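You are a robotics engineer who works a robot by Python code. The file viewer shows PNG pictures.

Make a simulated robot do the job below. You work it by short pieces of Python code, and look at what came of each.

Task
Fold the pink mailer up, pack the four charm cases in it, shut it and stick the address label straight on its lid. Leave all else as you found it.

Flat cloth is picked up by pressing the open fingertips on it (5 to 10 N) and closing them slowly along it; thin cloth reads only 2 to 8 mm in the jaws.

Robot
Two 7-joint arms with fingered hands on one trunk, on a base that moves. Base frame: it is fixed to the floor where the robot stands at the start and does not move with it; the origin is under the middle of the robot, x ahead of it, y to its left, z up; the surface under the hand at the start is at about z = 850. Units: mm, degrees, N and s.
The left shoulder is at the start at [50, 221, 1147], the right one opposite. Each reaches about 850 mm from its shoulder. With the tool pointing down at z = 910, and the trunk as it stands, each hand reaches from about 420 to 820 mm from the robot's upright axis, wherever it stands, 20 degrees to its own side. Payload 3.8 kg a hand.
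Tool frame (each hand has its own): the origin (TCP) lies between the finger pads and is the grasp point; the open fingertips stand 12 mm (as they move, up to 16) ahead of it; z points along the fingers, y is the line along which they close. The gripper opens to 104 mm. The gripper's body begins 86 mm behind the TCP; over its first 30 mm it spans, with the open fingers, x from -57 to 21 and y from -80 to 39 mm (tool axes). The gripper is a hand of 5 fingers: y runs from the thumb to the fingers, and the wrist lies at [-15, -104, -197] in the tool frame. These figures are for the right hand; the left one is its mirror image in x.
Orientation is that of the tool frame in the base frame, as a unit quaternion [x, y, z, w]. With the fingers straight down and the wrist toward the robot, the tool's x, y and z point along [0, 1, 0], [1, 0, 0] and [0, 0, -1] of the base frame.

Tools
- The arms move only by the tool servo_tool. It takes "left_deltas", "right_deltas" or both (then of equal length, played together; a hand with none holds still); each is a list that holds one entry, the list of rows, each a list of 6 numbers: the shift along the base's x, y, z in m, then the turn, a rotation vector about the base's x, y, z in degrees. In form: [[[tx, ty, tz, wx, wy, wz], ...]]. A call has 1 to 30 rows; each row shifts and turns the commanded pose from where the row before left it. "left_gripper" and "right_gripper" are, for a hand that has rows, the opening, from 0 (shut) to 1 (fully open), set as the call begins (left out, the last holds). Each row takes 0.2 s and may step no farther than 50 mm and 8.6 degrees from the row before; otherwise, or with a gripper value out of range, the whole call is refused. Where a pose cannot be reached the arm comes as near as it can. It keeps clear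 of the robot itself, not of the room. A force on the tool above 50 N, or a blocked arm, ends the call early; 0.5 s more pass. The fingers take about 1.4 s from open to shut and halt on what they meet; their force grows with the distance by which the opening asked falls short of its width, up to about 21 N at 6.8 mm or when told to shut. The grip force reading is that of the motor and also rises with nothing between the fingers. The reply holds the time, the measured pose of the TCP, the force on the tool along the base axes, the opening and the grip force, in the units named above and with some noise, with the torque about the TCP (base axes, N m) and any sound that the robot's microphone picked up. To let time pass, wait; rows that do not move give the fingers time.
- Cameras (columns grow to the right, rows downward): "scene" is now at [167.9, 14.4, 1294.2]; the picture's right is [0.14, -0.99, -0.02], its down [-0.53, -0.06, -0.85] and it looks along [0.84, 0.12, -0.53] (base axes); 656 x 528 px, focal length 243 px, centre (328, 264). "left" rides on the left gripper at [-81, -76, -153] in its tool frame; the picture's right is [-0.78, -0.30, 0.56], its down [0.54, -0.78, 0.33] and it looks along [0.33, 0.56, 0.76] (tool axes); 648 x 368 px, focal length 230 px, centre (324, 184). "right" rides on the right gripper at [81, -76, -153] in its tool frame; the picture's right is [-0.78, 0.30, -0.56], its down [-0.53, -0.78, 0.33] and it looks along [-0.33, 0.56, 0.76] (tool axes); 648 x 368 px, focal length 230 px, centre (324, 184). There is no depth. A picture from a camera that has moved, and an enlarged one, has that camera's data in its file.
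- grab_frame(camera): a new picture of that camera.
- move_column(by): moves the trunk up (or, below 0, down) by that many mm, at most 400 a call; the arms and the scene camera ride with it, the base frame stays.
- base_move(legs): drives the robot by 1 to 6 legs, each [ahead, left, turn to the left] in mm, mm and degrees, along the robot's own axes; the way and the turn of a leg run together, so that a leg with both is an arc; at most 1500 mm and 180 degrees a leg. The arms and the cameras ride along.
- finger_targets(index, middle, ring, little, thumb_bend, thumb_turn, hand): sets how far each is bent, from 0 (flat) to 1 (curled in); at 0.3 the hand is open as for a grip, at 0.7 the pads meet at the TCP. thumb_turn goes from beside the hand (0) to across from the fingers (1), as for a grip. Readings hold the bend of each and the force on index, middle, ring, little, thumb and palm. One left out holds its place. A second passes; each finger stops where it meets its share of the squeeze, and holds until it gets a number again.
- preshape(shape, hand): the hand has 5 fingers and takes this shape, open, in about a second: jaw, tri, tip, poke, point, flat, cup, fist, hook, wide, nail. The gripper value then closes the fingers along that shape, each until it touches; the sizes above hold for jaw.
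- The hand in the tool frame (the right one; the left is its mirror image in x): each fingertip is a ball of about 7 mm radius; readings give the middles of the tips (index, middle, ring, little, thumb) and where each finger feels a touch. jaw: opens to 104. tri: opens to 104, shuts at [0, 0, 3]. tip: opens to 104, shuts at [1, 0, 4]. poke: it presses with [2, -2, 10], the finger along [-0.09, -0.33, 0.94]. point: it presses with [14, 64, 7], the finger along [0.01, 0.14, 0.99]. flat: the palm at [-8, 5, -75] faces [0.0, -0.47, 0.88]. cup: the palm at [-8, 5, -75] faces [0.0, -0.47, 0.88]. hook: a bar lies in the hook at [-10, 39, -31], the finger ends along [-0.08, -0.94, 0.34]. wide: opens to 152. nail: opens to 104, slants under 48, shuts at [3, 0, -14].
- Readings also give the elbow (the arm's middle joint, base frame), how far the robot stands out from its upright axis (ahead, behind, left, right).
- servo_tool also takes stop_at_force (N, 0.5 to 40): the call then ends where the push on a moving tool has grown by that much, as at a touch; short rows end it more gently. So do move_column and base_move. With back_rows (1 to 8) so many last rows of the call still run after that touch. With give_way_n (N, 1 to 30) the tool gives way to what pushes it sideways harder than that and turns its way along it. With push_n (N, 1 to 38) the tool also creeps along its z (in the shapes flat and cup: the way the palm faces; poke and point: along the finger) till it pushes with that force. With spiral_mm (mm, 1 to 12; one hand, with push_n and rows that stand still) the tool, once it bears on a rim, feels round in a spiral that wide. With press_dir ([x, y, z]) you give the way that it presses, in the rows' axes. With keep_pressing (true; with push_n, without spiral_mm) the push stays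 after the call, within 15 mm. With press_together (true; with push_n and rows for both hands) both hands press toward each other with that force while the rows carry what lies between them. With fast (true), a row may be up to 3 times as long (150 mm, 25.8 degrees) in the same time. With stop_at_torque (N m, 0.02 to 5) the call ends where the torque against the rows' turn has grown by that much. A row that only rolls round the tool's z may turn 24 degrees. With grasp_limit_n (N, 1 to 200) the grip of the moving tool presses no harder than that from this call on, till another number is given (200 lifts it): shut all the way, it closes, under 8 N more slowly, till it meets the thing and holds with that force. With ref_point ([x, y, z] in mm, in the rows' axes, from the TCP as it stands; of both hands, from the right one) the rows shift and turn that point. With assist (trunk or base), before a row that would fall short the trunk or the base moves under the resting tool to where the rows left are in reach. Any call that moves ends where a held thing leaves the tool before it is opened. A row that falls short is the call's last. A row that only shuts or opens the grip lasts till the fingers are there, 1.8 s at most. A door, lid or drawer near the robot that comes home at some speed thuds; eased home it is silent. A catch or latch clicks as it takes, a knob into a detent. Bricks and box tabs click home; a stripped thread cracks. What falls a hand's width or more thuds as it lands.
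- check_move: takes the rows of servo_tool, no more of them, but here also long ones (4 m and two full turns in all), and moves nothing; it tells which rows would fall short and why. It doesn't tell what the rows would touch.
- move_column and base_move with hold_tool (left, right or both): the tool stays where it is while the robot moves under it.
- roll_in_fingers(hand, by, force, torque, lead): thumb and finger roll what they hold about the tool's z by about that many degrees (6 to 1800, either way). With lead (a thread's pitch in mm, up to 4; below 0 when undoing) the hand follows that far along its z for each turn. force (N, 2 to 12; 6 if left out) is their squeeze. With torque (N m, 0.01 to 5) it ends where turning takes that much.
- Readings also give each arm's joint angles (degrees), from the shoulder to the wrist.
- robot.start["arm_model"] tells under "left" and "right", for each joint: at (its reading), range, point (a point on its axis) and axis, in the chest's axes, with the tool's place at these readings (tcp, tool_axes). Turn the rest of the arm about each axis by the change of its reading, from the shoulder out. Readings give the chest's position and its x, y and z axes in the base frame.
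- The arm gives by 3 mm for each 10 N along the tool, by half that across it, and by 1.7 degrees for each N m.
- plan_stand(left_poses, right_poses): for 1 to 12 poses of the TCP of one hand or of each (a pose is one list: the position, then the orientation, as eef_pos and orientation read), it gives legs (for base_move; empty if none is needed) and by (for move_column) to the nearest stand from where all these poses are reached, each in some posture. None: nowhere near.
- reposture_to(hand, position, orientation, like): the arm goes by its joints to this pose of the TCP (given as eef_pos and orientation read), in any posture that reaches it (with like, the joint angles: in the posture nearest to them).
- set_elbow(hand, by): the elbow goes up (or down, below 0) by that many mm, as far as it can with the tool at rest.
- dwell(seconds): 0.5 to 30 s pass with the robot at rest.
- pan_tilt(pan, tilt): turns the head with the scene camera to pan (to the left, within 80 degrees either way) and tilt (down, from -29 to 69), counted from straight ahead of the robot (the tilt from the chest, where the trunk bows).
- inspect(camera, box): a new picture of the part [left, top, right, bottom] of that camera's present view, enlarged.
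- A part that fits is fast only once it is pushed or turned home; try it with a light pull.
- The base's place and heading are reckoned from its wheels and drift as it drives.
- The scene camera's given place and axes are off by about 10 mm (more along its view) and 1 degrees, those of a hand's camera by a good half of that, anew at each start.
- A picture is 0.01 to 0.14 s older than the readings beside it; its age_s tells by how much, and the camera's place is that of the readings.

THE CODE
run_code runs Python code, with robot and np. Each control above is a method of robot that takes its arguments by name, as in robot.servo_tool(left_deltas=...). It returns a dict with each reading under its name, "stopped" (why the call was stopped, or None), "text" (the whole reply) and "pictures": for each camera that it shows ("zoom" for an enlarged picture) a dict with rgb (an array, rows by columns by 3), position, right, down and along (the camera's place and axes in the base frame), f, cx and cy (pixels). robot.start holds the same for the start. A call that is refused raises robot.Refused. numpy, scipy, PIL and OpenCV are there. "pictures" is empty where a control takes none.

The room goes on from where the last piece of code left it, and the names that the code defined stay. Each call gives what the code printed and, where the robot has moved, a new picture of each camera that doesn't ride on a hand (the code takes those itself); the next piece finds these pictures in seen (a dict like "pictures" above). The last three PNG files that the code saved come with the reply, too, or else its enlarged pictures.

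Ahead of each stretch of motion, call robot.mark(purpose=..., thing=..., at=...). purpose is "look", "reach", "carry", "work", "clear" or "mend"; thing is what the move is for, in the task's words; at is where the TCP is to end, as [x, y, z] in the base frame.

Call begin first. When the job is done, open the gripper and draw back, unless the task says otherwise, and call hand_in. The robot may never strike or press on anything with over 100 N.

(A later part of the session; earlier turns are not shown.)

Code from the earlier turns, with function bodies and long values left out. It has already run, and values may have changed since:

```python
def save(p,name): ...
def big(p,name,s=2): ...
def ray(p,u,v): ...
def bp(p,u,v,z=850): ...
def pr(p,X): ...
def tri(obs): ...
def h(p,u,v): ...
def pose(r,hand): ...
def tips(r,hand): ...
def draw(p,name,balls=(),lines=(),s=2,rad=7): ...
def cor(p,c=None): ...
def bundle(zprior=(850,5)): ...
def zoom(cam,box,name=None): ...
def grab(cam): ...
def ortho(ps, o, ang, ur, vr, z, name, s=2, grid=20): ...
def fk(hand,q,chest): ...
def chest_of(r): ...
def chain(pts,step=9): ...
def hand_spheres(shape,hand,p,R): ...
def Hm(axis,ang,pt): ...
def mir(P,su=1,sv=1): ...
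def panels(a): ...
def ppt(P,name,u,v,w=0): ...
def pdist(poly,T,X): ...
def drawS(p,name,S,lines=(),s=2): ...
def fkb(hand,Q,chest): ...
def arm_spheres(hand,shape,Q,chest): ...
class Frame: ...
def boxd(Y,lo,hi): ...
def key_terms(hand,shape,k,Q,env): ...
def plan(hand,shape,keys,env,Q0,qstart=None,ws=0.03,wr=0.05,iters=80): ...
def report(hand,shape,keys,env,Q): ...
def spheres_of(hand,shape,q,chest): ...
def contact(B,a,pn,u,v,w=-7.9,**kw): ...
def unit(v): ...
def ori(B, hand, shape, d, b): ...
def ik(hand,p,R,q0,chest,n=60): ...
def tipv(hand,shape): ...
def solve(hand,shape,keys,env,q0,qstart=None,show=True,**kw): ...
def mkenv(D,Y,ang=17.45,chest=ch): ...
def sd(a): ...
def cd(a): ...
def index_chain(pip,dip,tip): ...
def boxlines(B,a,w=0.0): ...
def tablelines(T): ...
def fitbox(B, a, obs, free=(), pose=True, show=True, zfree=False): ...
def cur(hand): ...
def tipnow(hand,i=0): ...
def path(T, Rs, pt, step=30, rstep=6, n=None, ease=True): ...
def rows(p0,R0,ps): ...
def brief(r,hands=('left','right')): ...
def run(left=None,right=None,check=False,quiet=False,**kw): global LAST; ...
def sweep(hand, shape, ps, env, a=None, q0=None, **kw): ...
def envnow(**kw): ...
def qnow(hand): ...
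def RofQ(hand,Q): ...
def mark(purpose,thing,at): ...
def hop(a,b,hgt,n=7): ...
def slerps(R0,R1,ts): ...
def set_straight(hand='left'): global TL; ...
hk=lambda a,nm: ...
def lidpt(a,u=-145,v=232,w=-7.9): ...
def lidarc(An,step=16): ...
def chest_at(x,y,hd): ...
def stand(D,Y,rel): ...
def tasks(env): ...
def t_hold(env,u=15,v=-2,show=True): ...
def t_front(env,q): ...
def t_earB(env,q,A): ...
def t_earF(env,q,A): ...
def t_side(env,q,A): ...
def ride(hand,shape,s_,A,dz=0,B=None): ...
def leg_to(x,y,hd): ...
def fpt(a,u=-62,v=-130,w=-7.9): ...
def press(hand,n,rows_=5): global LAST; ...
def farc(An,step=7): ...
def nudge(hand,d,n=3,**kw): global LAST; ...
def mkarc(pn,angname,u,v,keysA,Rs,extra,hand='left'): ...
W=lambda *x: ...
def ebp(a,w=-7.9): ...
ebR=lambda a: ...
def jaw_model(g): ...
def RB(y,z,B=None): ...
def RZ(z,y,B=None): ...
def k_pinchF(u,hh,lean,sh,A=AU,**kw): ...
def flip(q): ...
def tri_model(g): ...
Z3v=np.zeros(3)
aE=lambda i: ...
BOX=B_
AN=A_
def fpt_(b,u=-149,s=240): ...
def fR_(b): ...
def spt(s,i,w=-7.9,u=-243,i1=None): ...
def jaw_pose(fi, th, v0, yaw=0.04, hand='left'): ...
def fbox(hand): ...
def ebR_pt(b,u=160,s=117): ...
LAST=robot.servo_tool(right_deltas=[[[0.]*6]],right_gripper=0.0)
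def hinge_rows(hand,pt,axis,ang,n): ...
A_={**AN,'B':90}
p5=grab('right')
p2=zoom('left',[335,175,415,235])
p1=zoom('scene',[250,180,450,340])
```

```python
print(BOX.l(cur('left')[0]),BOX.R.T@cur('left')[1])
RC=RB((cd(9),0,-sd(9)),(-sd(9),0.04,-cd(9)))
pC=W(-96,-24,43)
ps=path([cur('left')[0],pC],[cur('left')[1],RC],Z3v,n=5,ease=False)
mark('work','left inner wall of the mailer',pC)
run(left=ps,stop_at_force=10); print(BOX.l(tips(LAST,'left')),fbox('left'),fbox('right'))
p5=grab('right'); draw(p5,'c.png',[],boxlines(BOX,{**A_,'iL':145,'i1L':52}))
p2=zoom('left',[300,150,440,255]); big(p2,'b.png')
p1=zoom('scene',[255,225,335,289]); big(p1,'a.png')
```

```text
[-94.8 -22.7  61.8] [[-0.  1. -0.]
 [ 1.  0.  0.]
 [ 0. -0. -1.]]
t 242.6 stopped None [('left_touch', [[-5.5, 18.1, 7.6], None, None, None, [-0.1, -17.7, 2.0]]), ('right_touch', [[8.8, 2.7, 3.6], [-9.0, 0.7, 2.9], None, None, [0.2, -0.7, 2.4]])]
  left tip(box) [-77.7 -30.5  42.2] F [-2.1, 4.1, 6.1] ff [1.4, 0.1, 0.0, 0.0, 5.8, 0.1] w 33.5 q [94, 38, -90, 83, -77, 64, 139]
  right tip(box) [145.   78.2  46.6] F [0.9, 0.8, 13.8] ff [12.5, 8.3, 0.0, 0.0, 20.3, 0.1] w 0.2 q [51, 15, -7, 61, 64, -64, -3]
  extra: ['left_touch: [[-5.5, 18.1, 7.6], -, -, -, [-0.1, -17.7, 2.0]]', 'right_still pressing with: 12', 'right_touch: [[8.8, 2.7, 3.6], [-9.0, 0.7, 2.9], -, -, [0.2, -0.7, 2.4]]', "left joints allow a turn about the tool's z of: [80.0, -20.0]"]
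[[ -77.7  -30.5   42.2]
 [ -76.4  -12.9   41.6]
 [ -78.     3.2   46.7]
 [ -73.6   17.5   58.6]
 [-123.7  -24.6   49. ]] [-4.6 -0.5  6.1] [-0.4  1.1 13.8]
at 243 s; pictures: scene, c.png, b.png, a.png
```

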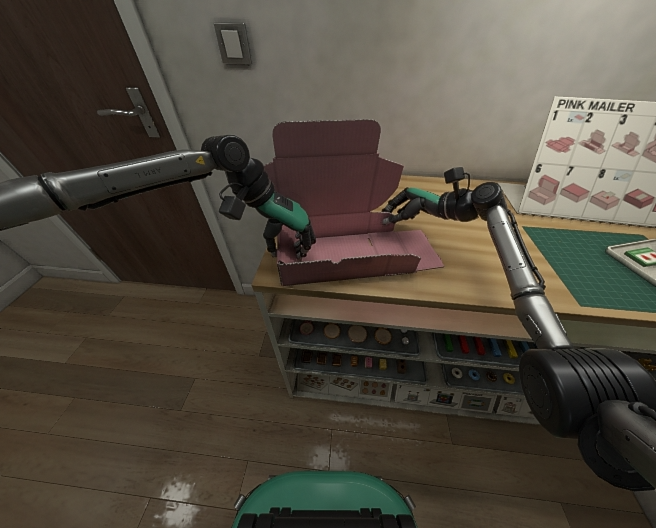

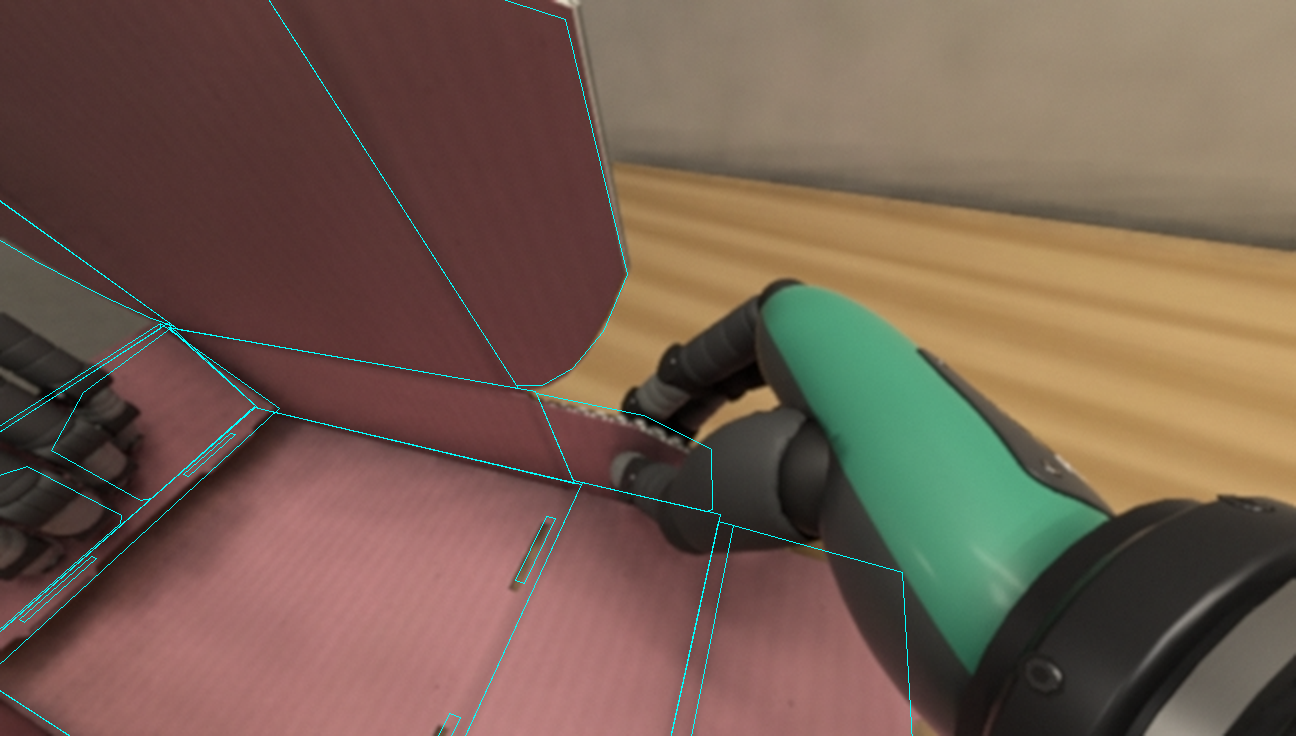

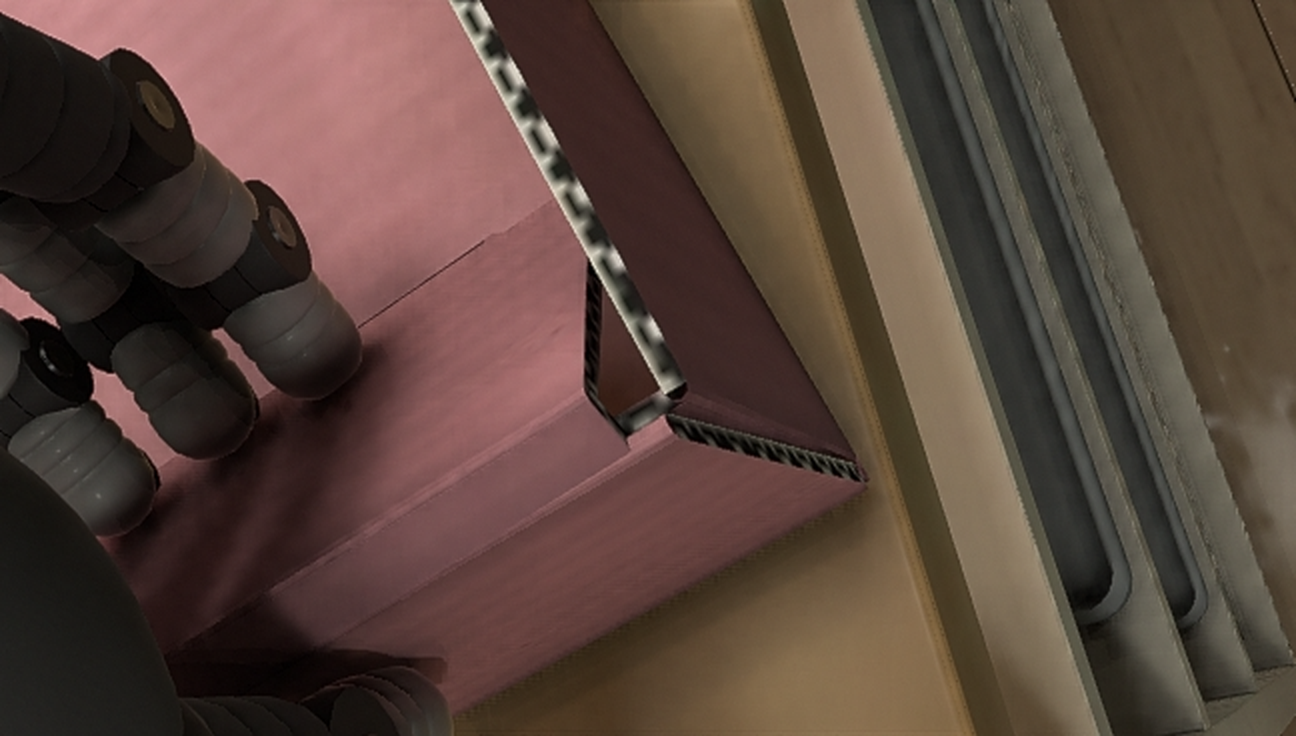

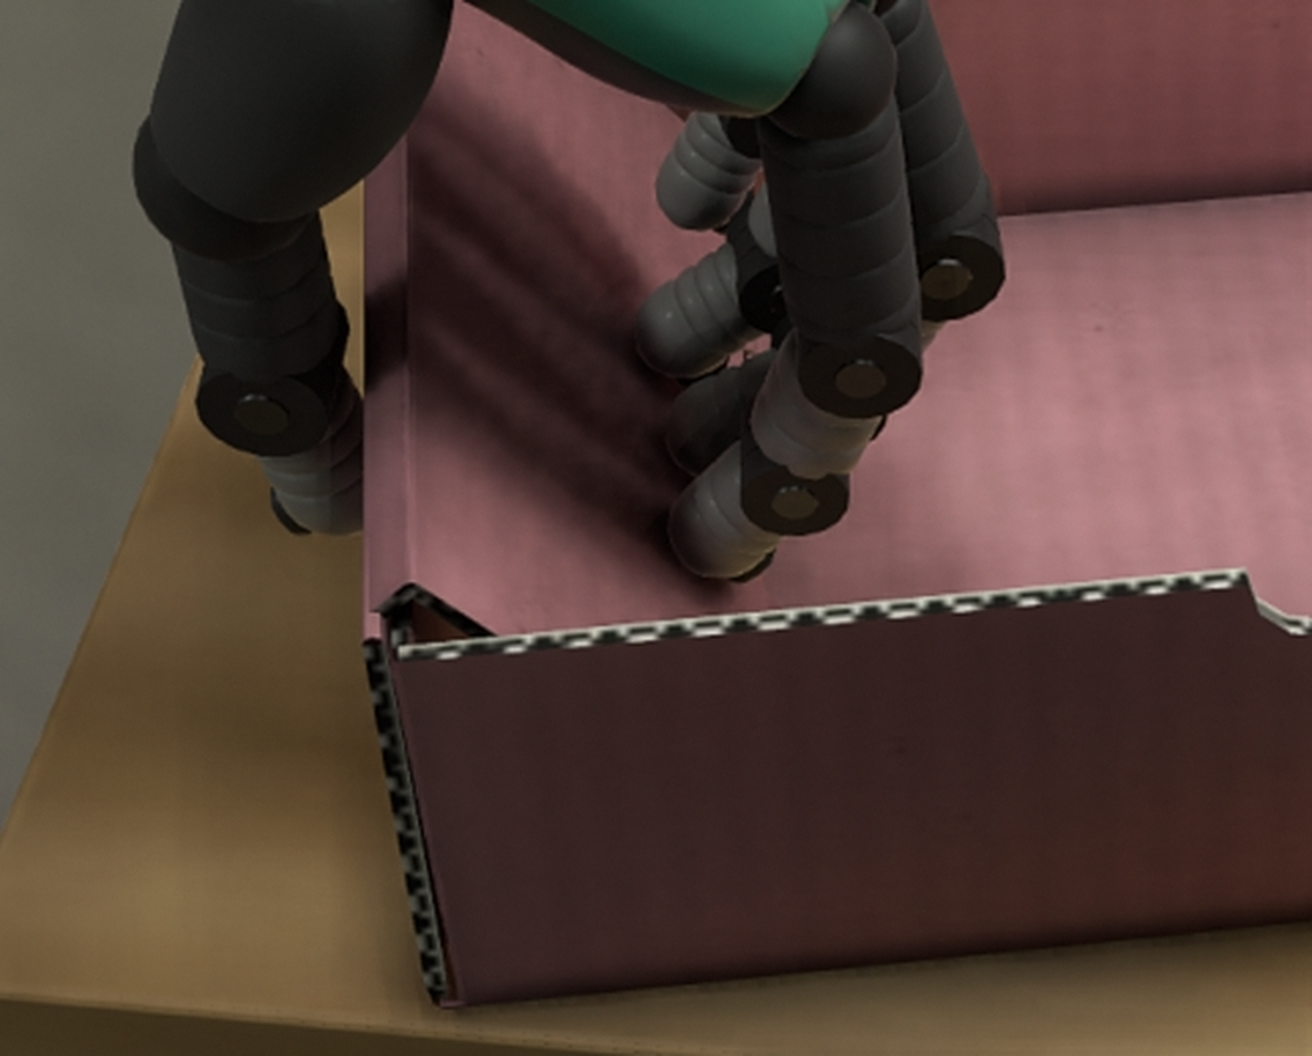

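```python
mark('work','left inner wall of the mailer',W(-111,-24,38))
nudge('left',(-8,0,-3),2,left_gripper=0.15,grasp_limit_n=12); print(BOX.l(tips(LAST,'left')),fbox('left'),fbox('right'))
if LAST['left_width']<22:
    nudge('left',(-5,0,-1),3,left_gripper=0.0); print(BOX.l(tips(LAST,'left')),fbox('left'),fbox('right'))
p5=zoom('right',[0,130,200,368]); big(p5,'c.png')
p2=zoom('left',[300,150,440,255]); big(p2,'b.png')
p1=zoom('scene',[255,225,335,289]); big(p1,'a.png')
```

```text
t 243.8 stopped None [('left_touch', [[-6.8, 13.9, 5.5], None, None, None, [-1.2, -10.8, 1.3]]), ('right_touch', [[9.0, 3.7, 4.3], [-8.6, 1.3, 3.2], None, None, [-0.9, -1.2, 2.7]])]
  left tip(box) [-88.2 -29.9  38.2] F [-2.8, 4.9, 4.6] ff [2.2, 0.0, 0.0, 0.0, 8.6, 0.1] w 28.7 q [94, 38, -90, 83, -77, 63, 138]
  extra: ['left_touch: [[-6.8, 13.9, 5.5], -, -, -, [-1.2, -10.8, 1.3]]', 'right_still pressing with: 12', 'right_touch: [[9.0, 3.7, 4.3], [-8.6, 1.3, 3.2], -, -, [-0.9, -1.2, 2.7]]', "left joints allow a turn about the tool's z of: [80.0, -20.0]"]
[[ -88.2  -29.9   38.2]
 [ -86.3  -12.    38.1]
 [ -88.1    4.1   41.8]
 [ -84.7   18.3   54.8]
 [-122.8  -24.7   45.4]] [-5.6 -0.9  4.6] [ 0.9  1.4 13. ]
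at 244 s; pictures: scene, c.png, b.png, a.png
```

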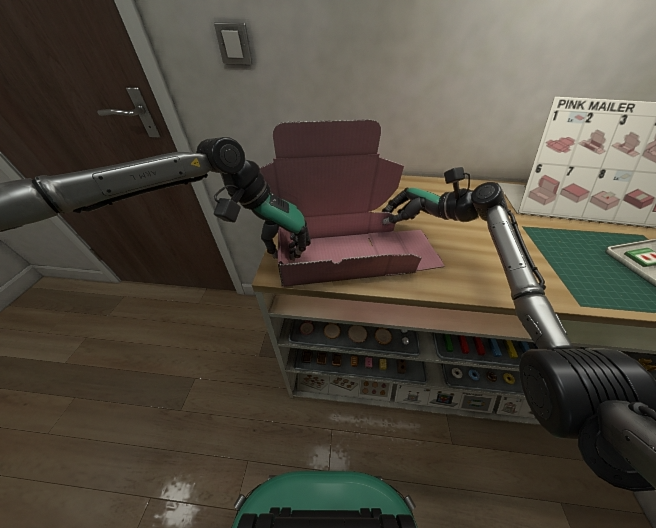

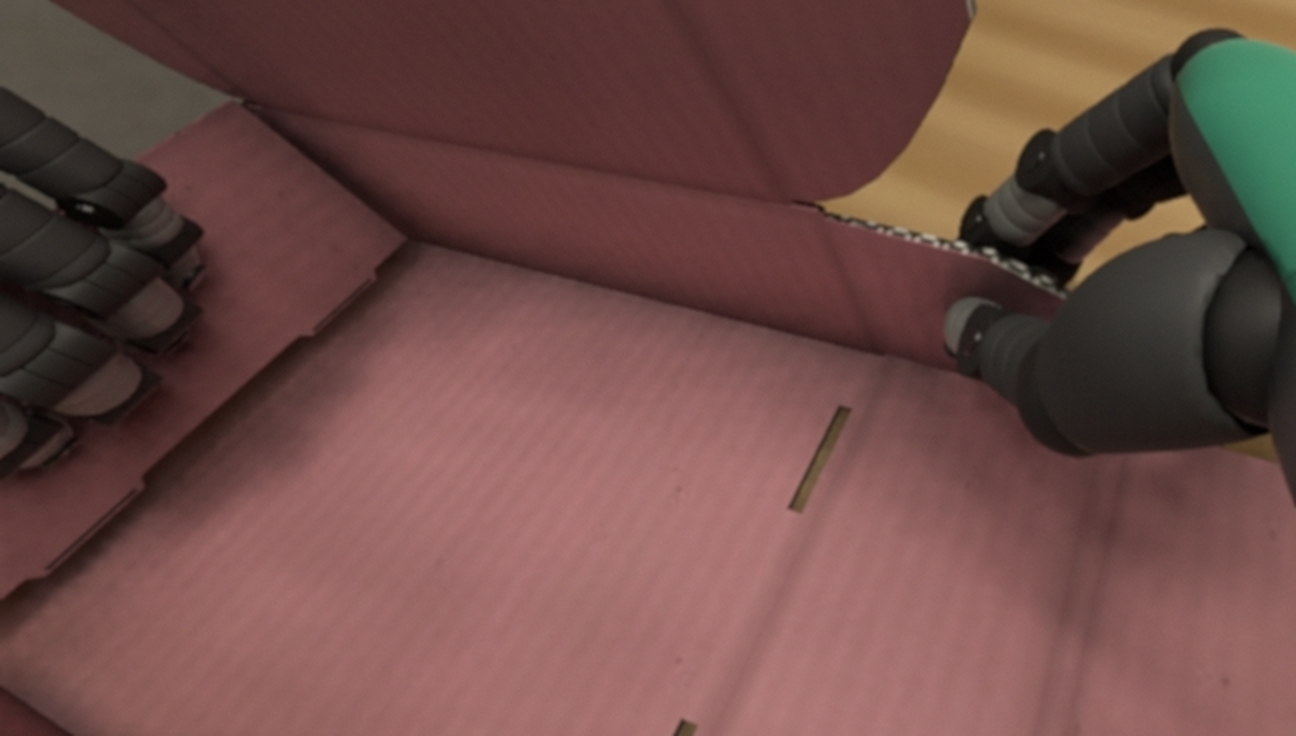

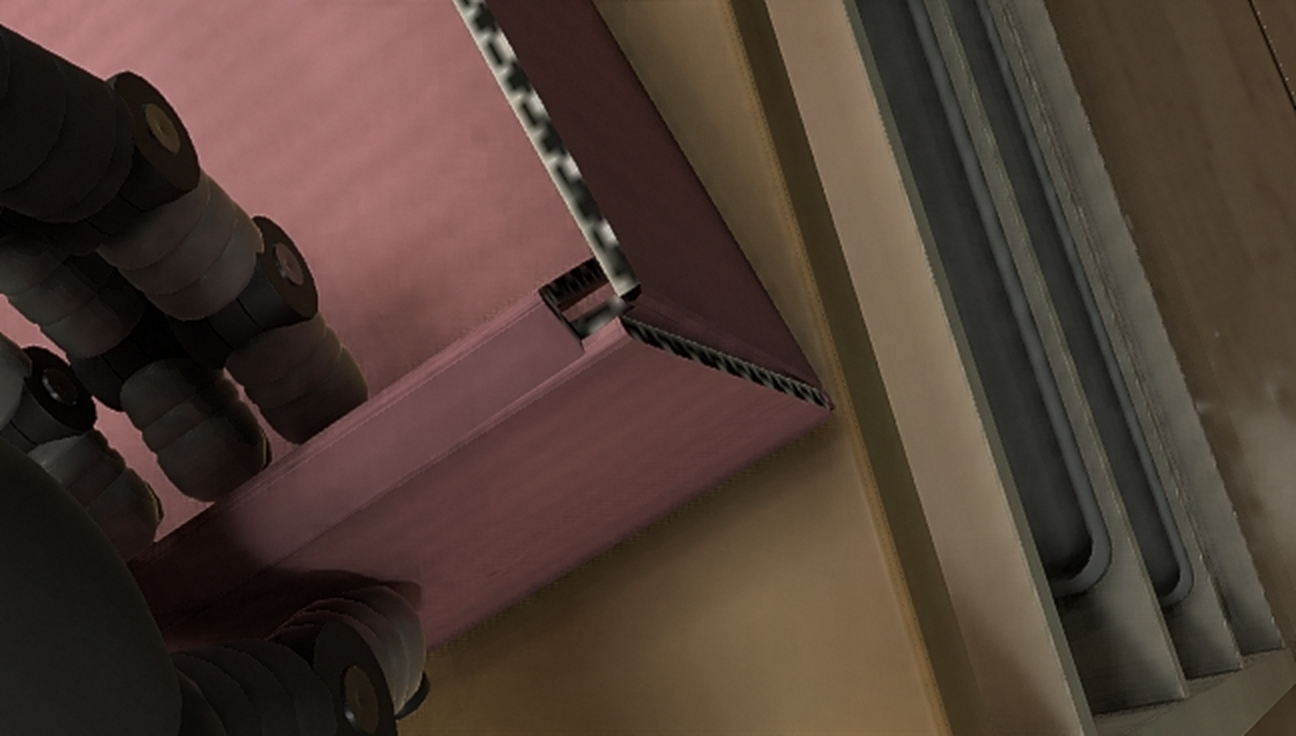

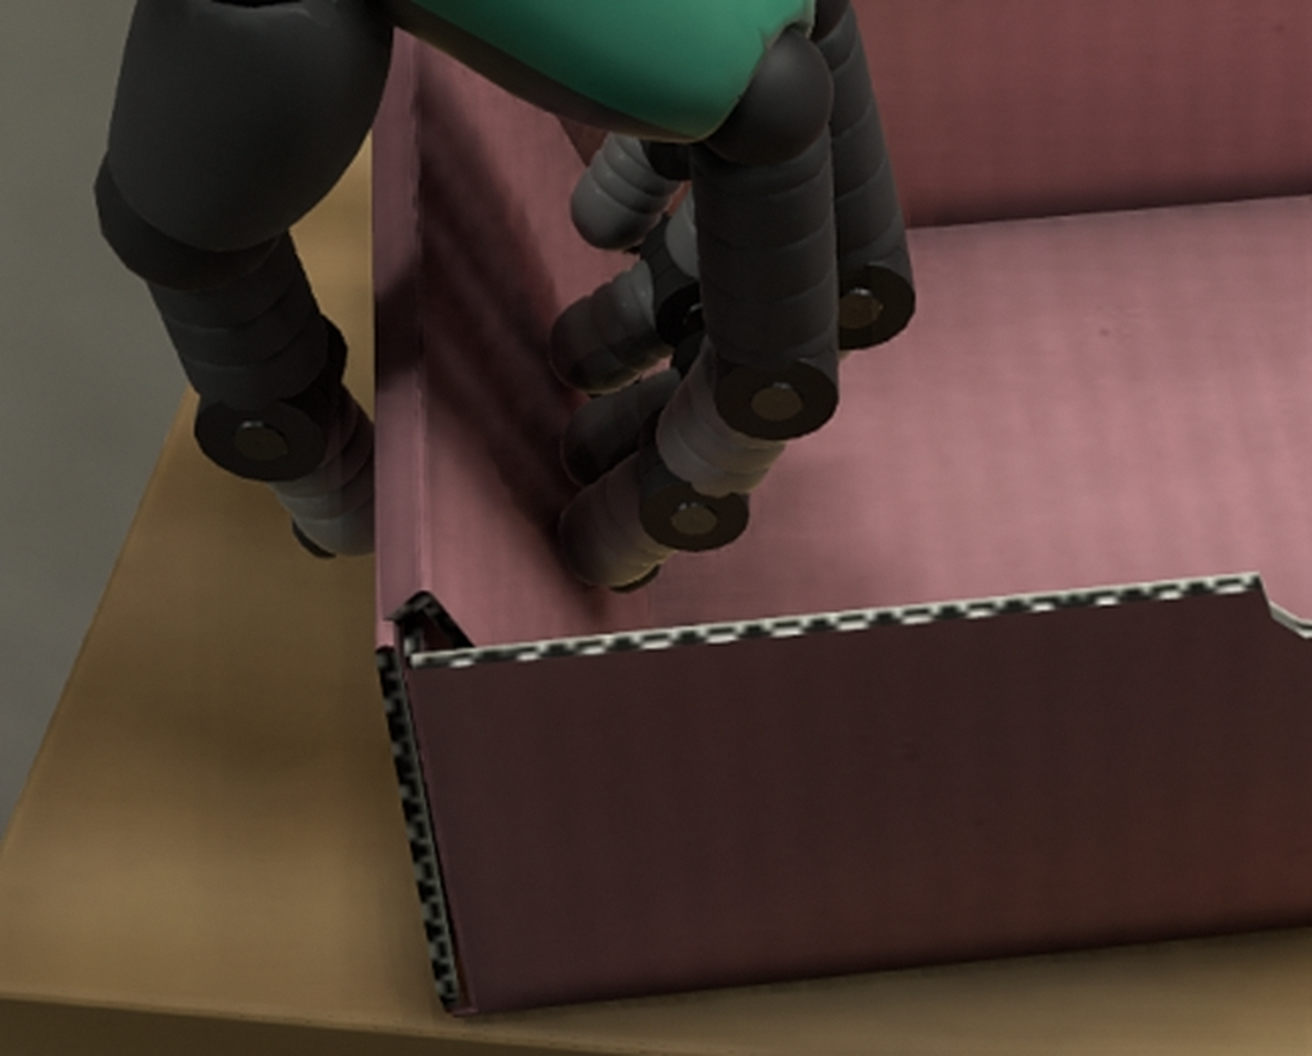

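```python
nudge('left',(-6,0,-1),5,left_gripper=0.0); print(BOX.l(tips(LAST,'left')),fbox('left'),fbox('right')); print([l for l in LAST['text'].split('\n') if 'ound' in l or 'lick' in l])
p5=zoom('right',[0,150,180,330]); big(p5,'c.png')
p2=zoom('left',[300,150,440,255]); big(p2,'b.png')
p1=zoom('scene',[255,225,335,289]); big(p1,'a.png')
```

```text
t 245.7 stopped None [('left_touch', [[-5.0, 9.4, 4.7], [11.4, 7.6, 4.4], [27.0, 7.7, 1.6], None, [-0.2, -6.1, 0.1]]), ('right_touch', [[8.3, 1.9, 3.7], [-8.9, 1.3, 3.4], None, None, [0.1, -0.9, 2.4]])]
  left tip(box) [-97.5 -30.7  37.5] F [-0.8, 3.2, 2.5] ff [3.0, 0.6, 0.9, 0.0, 8.1, 0.0] w 18.2 q [93, 40, -90, 84, -77, 63, 138]
  extra: ['left_touch: [[-5.0, 9.4, 4.7], [11.4, 7.6, 4.4], [27.0, 7.7, 1.6], -, [-0.2, -6.1, 0.1]]', 'right_still pressing with: 12', 'right_touch: [[8.3, 1.9, 3.7], [-8.9, 1.3, 3.4], -, -, [0.1, -0.9, 2.4]]', "left joints allow a turn about the tool's z of: [80.0, -20.0]"]
[[ -97.5  -30.7   37.5]
 [ -96.2  -13.3   37.8]
 [ -97.3    1.8   42. ]
 [ -94.8   17.8   54.4]
 [-120.3  -24.9   43. ]] [-3.3  0.4  2.5] [-0.5  1.5 12. ]
[]
at 246 s; pictures: scene, c.png, b.png, a.png
```

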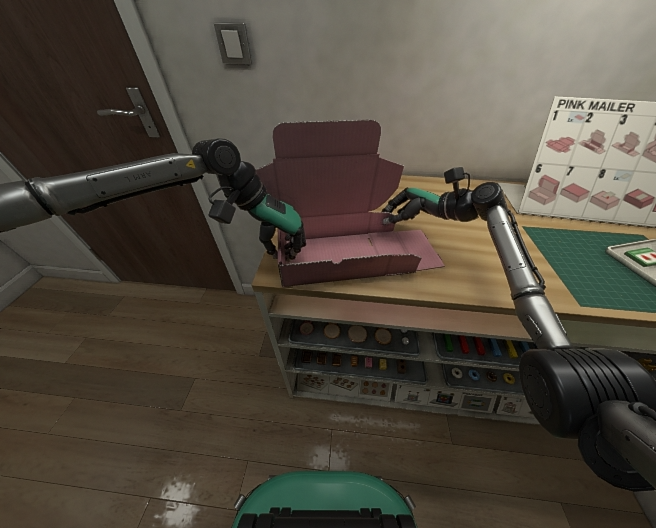

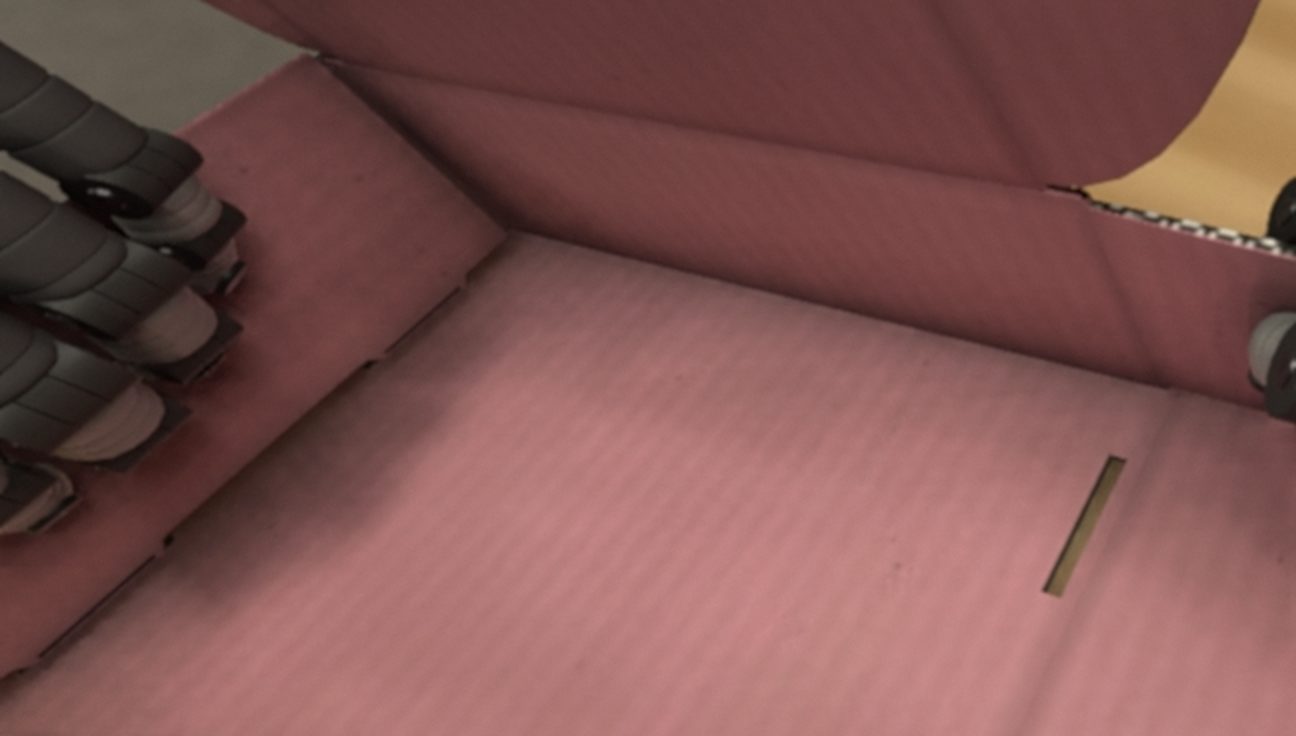

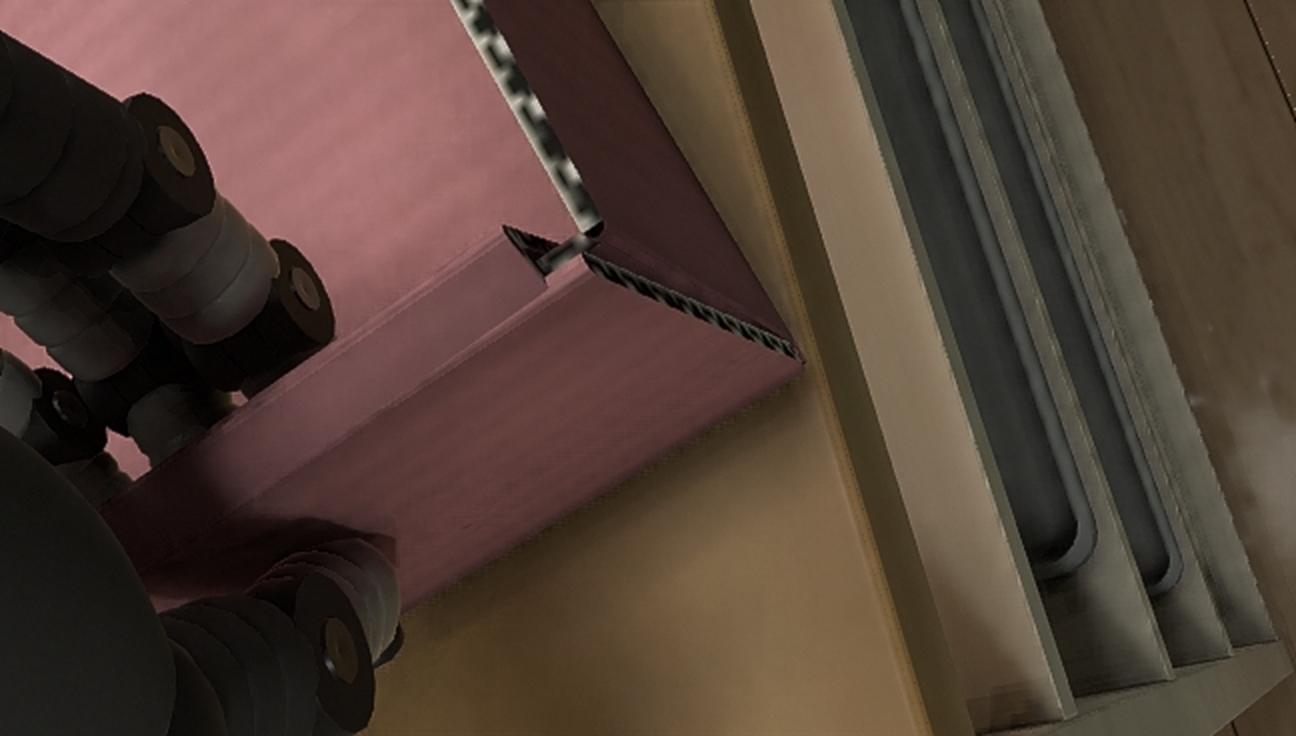

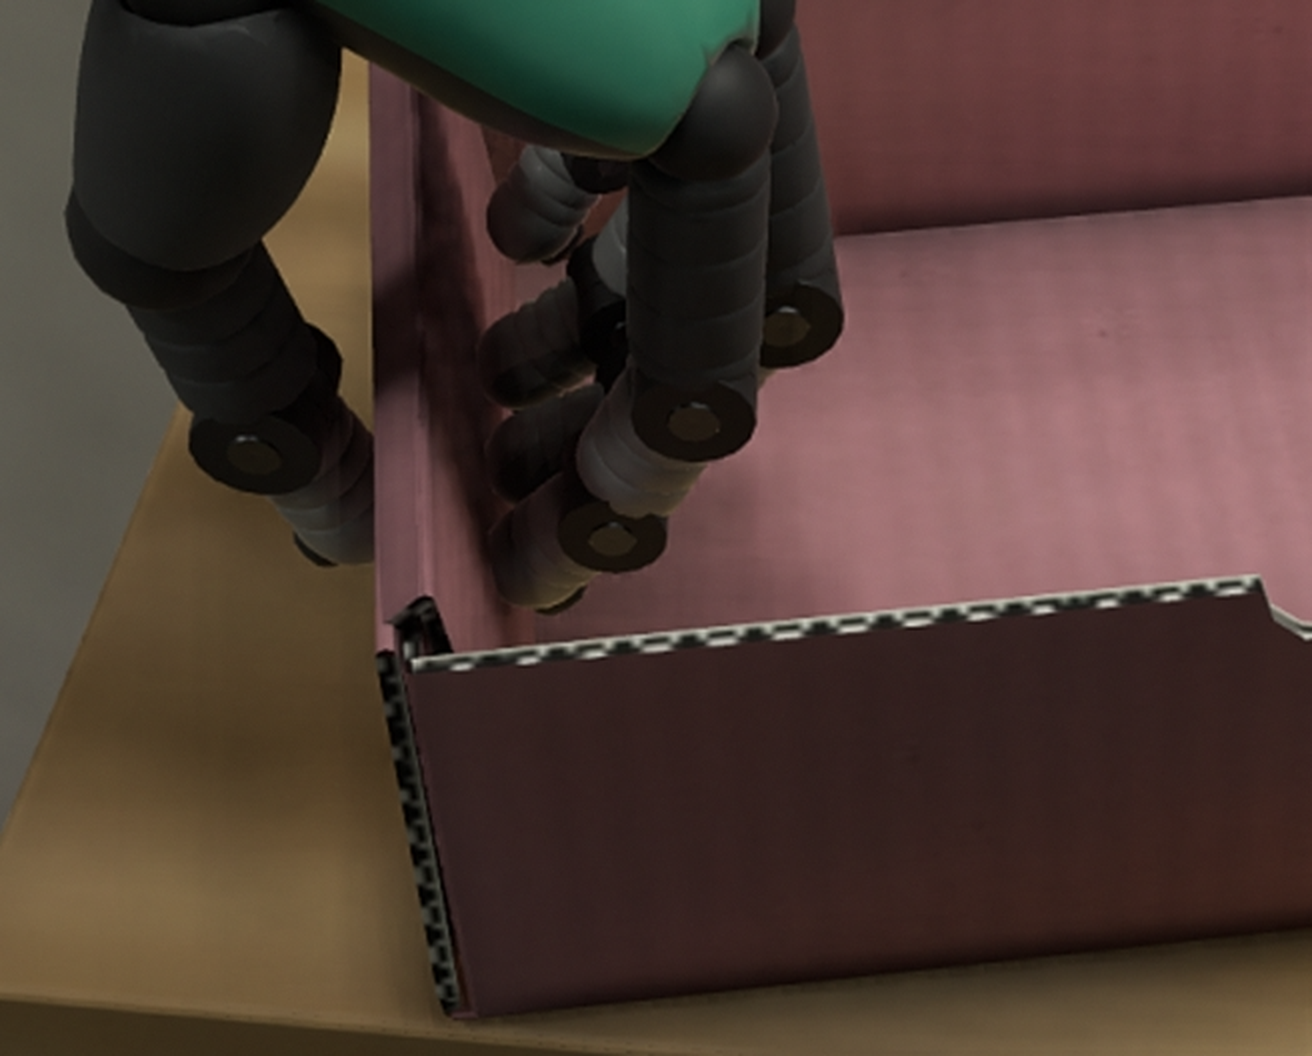

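```python
nudge('left',(-2,0,-1),6,left_gripper=0.0,grasp_limit_n=200); print(BOX.l(tips(LAST,'left')),fbox('left'),fbox('right')); print([l for l in LAST['text'].split('\n') if 'ound' in l or 'lick' in l])
p5=zoom('right',[0,150,180,330]); big(p5,'c.png')
p2=zoom('left',[300,150,440,255]); big(p2,'b.png')
p1=zoom('scene',[255,225,335,289]); big(p1,'a.png')
```

```text
t 247.2 stopped None [('left_touch', [[-7.9, 8.2, 3.6], [11.2, 7.4, 2.8], [27.1, 5.4, 0.5], None, [0.1, -3.0, -0.5]]), ('right_touch', [[9.1, 0.9, 4.1], [-8.2, 1.0, 2.9], None, None, [-1.1, -1.1, 3.0]])]
  left tip(box) [-101.9  -31.5   36.2] F [-1.0, 1.3, 3.9] ff [8.3, 3.0, 2.2, 0.0, 16.1, 0.0] w 14.0 q [93, 40, -90, 84, -77, 63, 138]
  extra: ['left_touch: [[-7.9, 8.2, 3.6], [11.2, 7.4, 2.8], [27.1, 5.4, 0.5], -, [0.1, -3.0, -0.5]]', 'right_still pressing with: 12', 'right_touch: [[9.1, 0.9, 4.1], [-8.2, 1.0, 2.9], -, -, [-1.1, -1.1, 3.0]]', "left joints allow a turn about the tool's z of: [80.0, -20.0]"]
[[-101.9  -31.5   36.2]
 [-100.8  -13.3   38.7]
 [-101.5    3.2   40.3]
 [ -99.7   18.    53.1]
 [-121.2  -24.    41.8]] [-1.6 -0.5  3.9] [-0.1  1.3 12.1]
[]
at 247 s; pictures: scene, c.png, b.png, a.png
```

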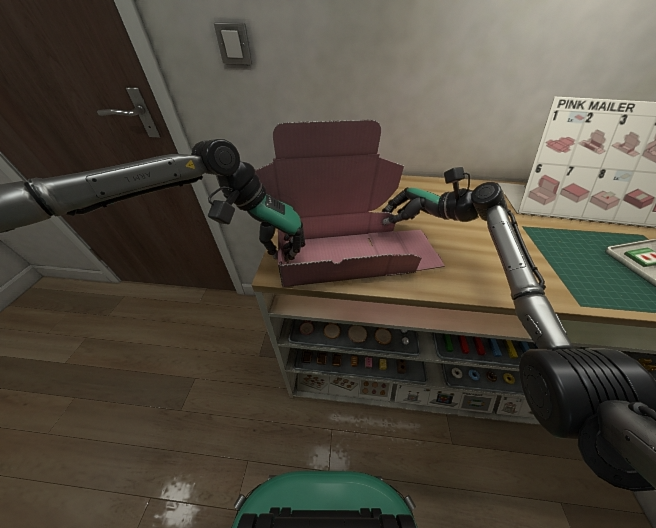

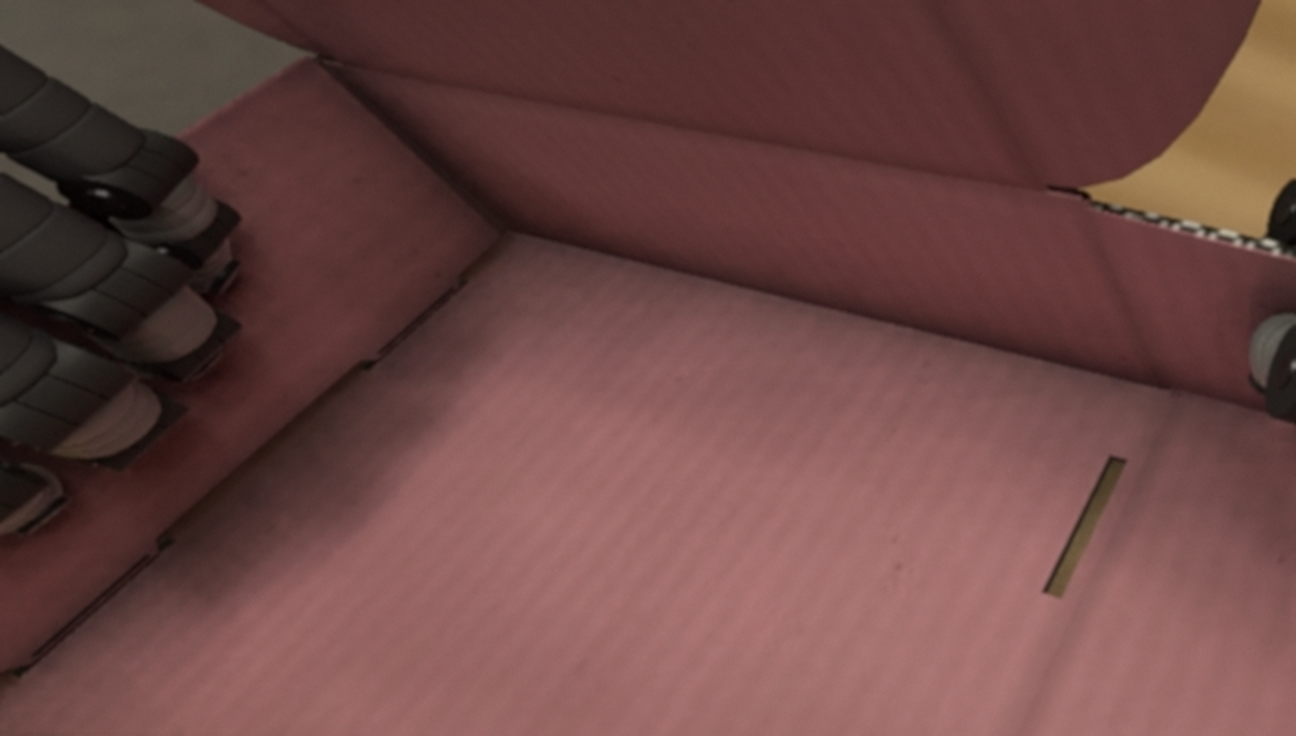

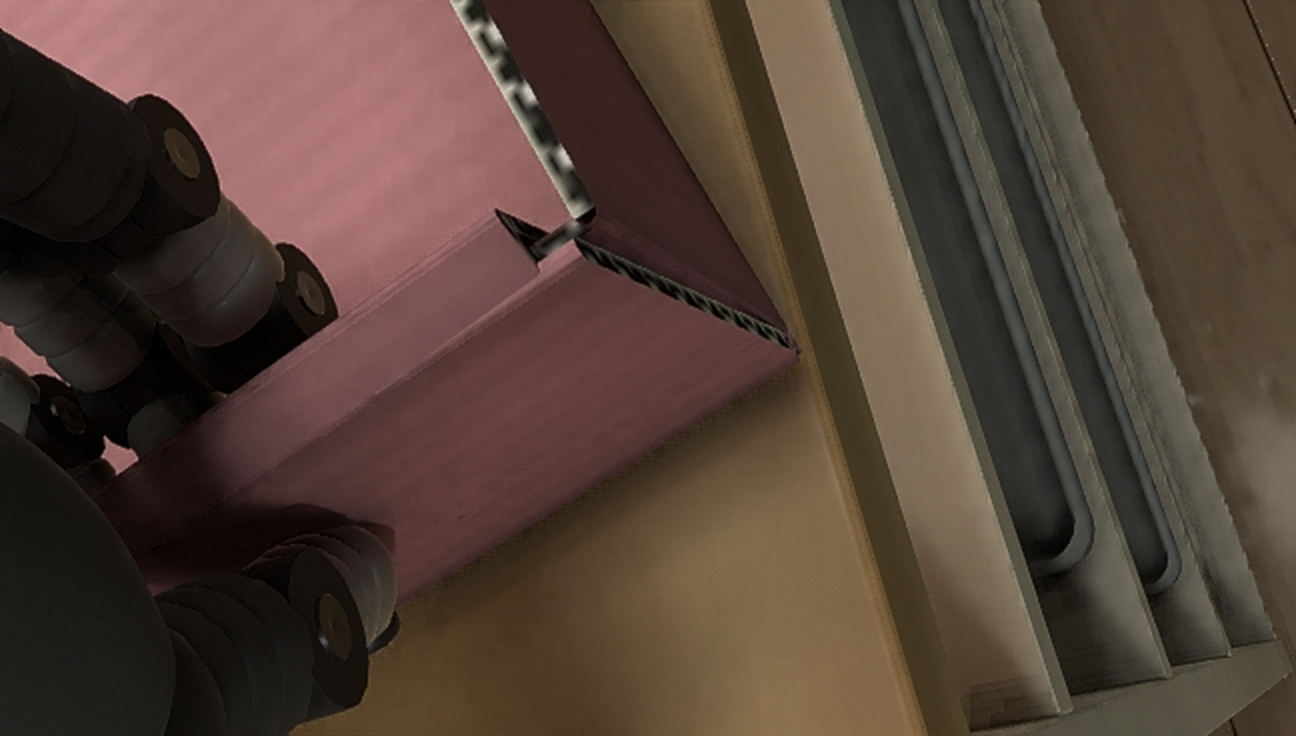

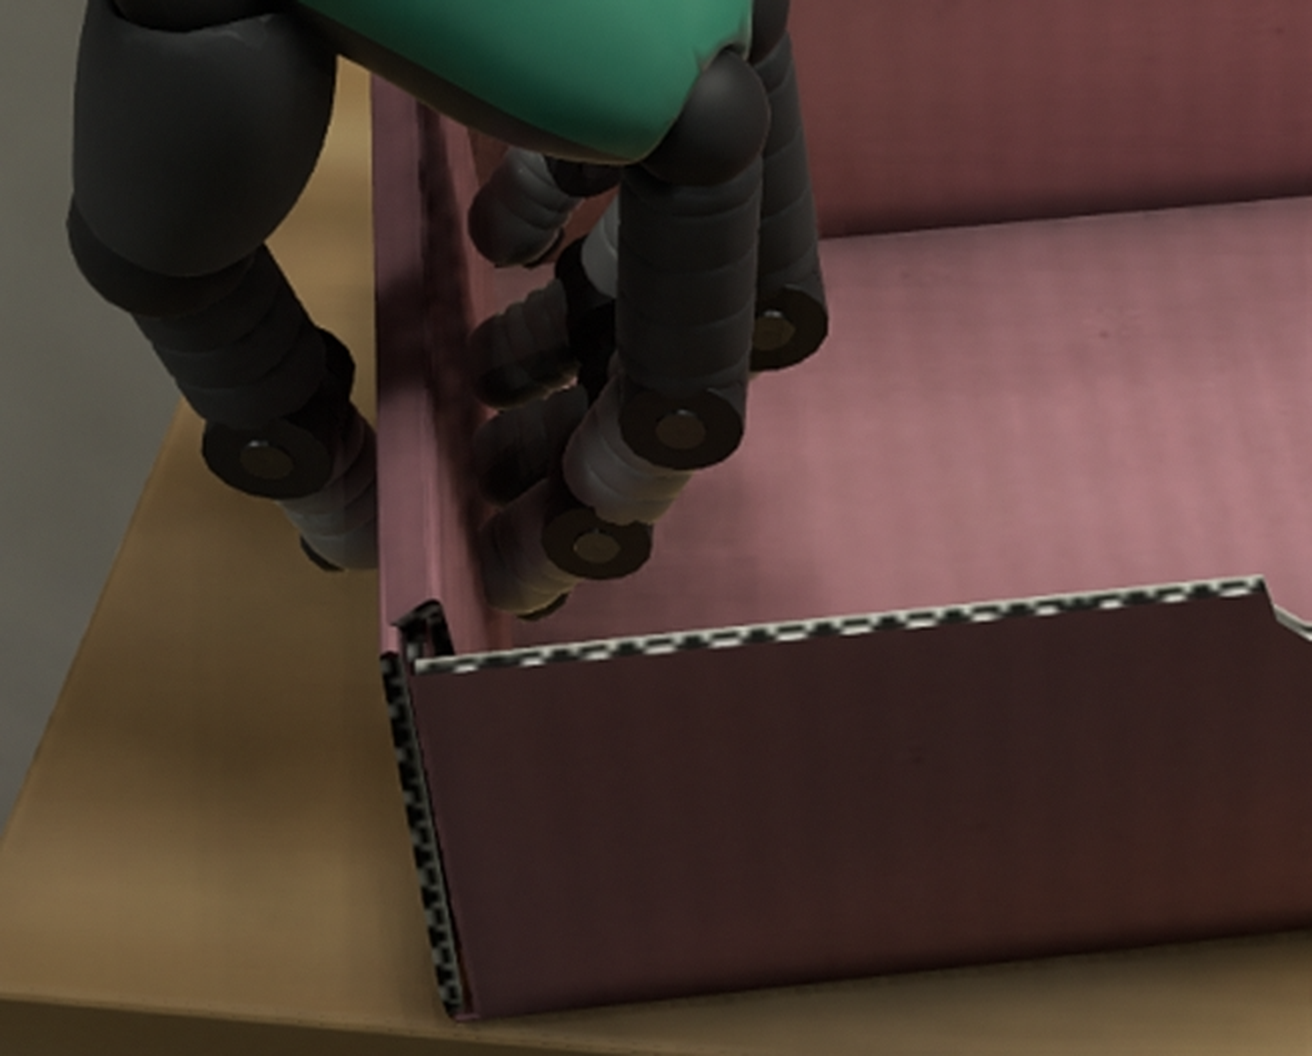

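```python
p5=zoom('right',[60,200,140,245]); big(p5,'c.png')
p6=zoom('right',[0,262,80,307]); big(p6,'b.png')
p1=zoom('scene',[268,245,308,277]); big(p1,'a.png'); print(LAST['text'])
```

```text
t: 247.2
left_eef_pos: [369.2, 671.9, 892.5]
left_orientation: [0.981, 0.179, 0.007, -0.08]
left_contact_force: [-1.0, 1.3, 3.9]
left_torque: [0.03, 0.0, -0.02]
left_width: 14.0
left_grasp_force: 21.1
left_shape: jaw
left_bend: [0.67, 0.67, 0.67, 0.68, 0.66, 1.0]
left_finger forces: [8.3, 3.0, 2.2, 0.0, 16.1, 0.0]
left_fingertips: [[-7.4, 11.8, 3.4], [10.9, 12.4, 1.5], [27.5, 11.4, 0.8], [42.8, 11.2, -11.5], [0.2, -8.2, 1.1]]
left_touch: [[-7.9, 8.2, 3.6], [11.2, 7.4, 2.8], [27.1, 5.4, 0.5], -, [0.1, -3.0, -0.5]]
left_joint angles: [93.2, 39.8, -90.2, 84.1, -76.6, 63.2, 137.5]
left_elbow: [58.7, 889.9, 1125.7]
right_eef_pos: [553.4, 457.2, 893.7]
right_orientation: [0.505, 0.771, 0.267, -0.281]
right_contact_force: [1.2, 0.6, 12.1]
right_still pressing with: 12
right_torque: [0.0, 0.07, -0.05]
right_width: 0.2
right_grasp_force: 21.3
right_shape: tri
right_bend: [0.7, 0.71, 1.0, 1.0, 0.7, 1.0]
right_finger forces: [12.6, 7.9, 0.0, 0.0, 19.0, 0.0]
right_fingertips: [[8.2, 5.8, 4.1], [-9.6, 5.0, 3.5], [-25.5, -4.5, -65.0], [-37.2, -5.4, -70.5], [-0.2, -5.8, 2.2]]
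right_touch: [[9.1, 0.9, 4.1], [-8.2, 1.0, 2.9], -, -, [-1.1, -1.1, 3.0]]
right_joint angles: [50.8, 15.0, -6.8, 61.4, 64.2, -64.1, -2.4]
right_elbow: [174.3, 220.5, 956.6]
left joints allow a turn about the tool's z of: [80.0, -20.0]
trunk travel left (down, up): [-225.0, 232.0]
robot x, y, heading: [-144.9, 452.8, 12.2]
stands out: [735.0, 360.0, 453.0, 370.0]
chest position: [-136.4, 452.5, 1152.3]
chest axes: [[0.9673, 0.2117, -0.1394], [-0.2139, 0.9769, -0.0007], [0.136, 0.0305, 0.9902]]
head pan, tilt: [0.1, 38.0]
at 247 s; pictures: c.png, b.png, a.png
```

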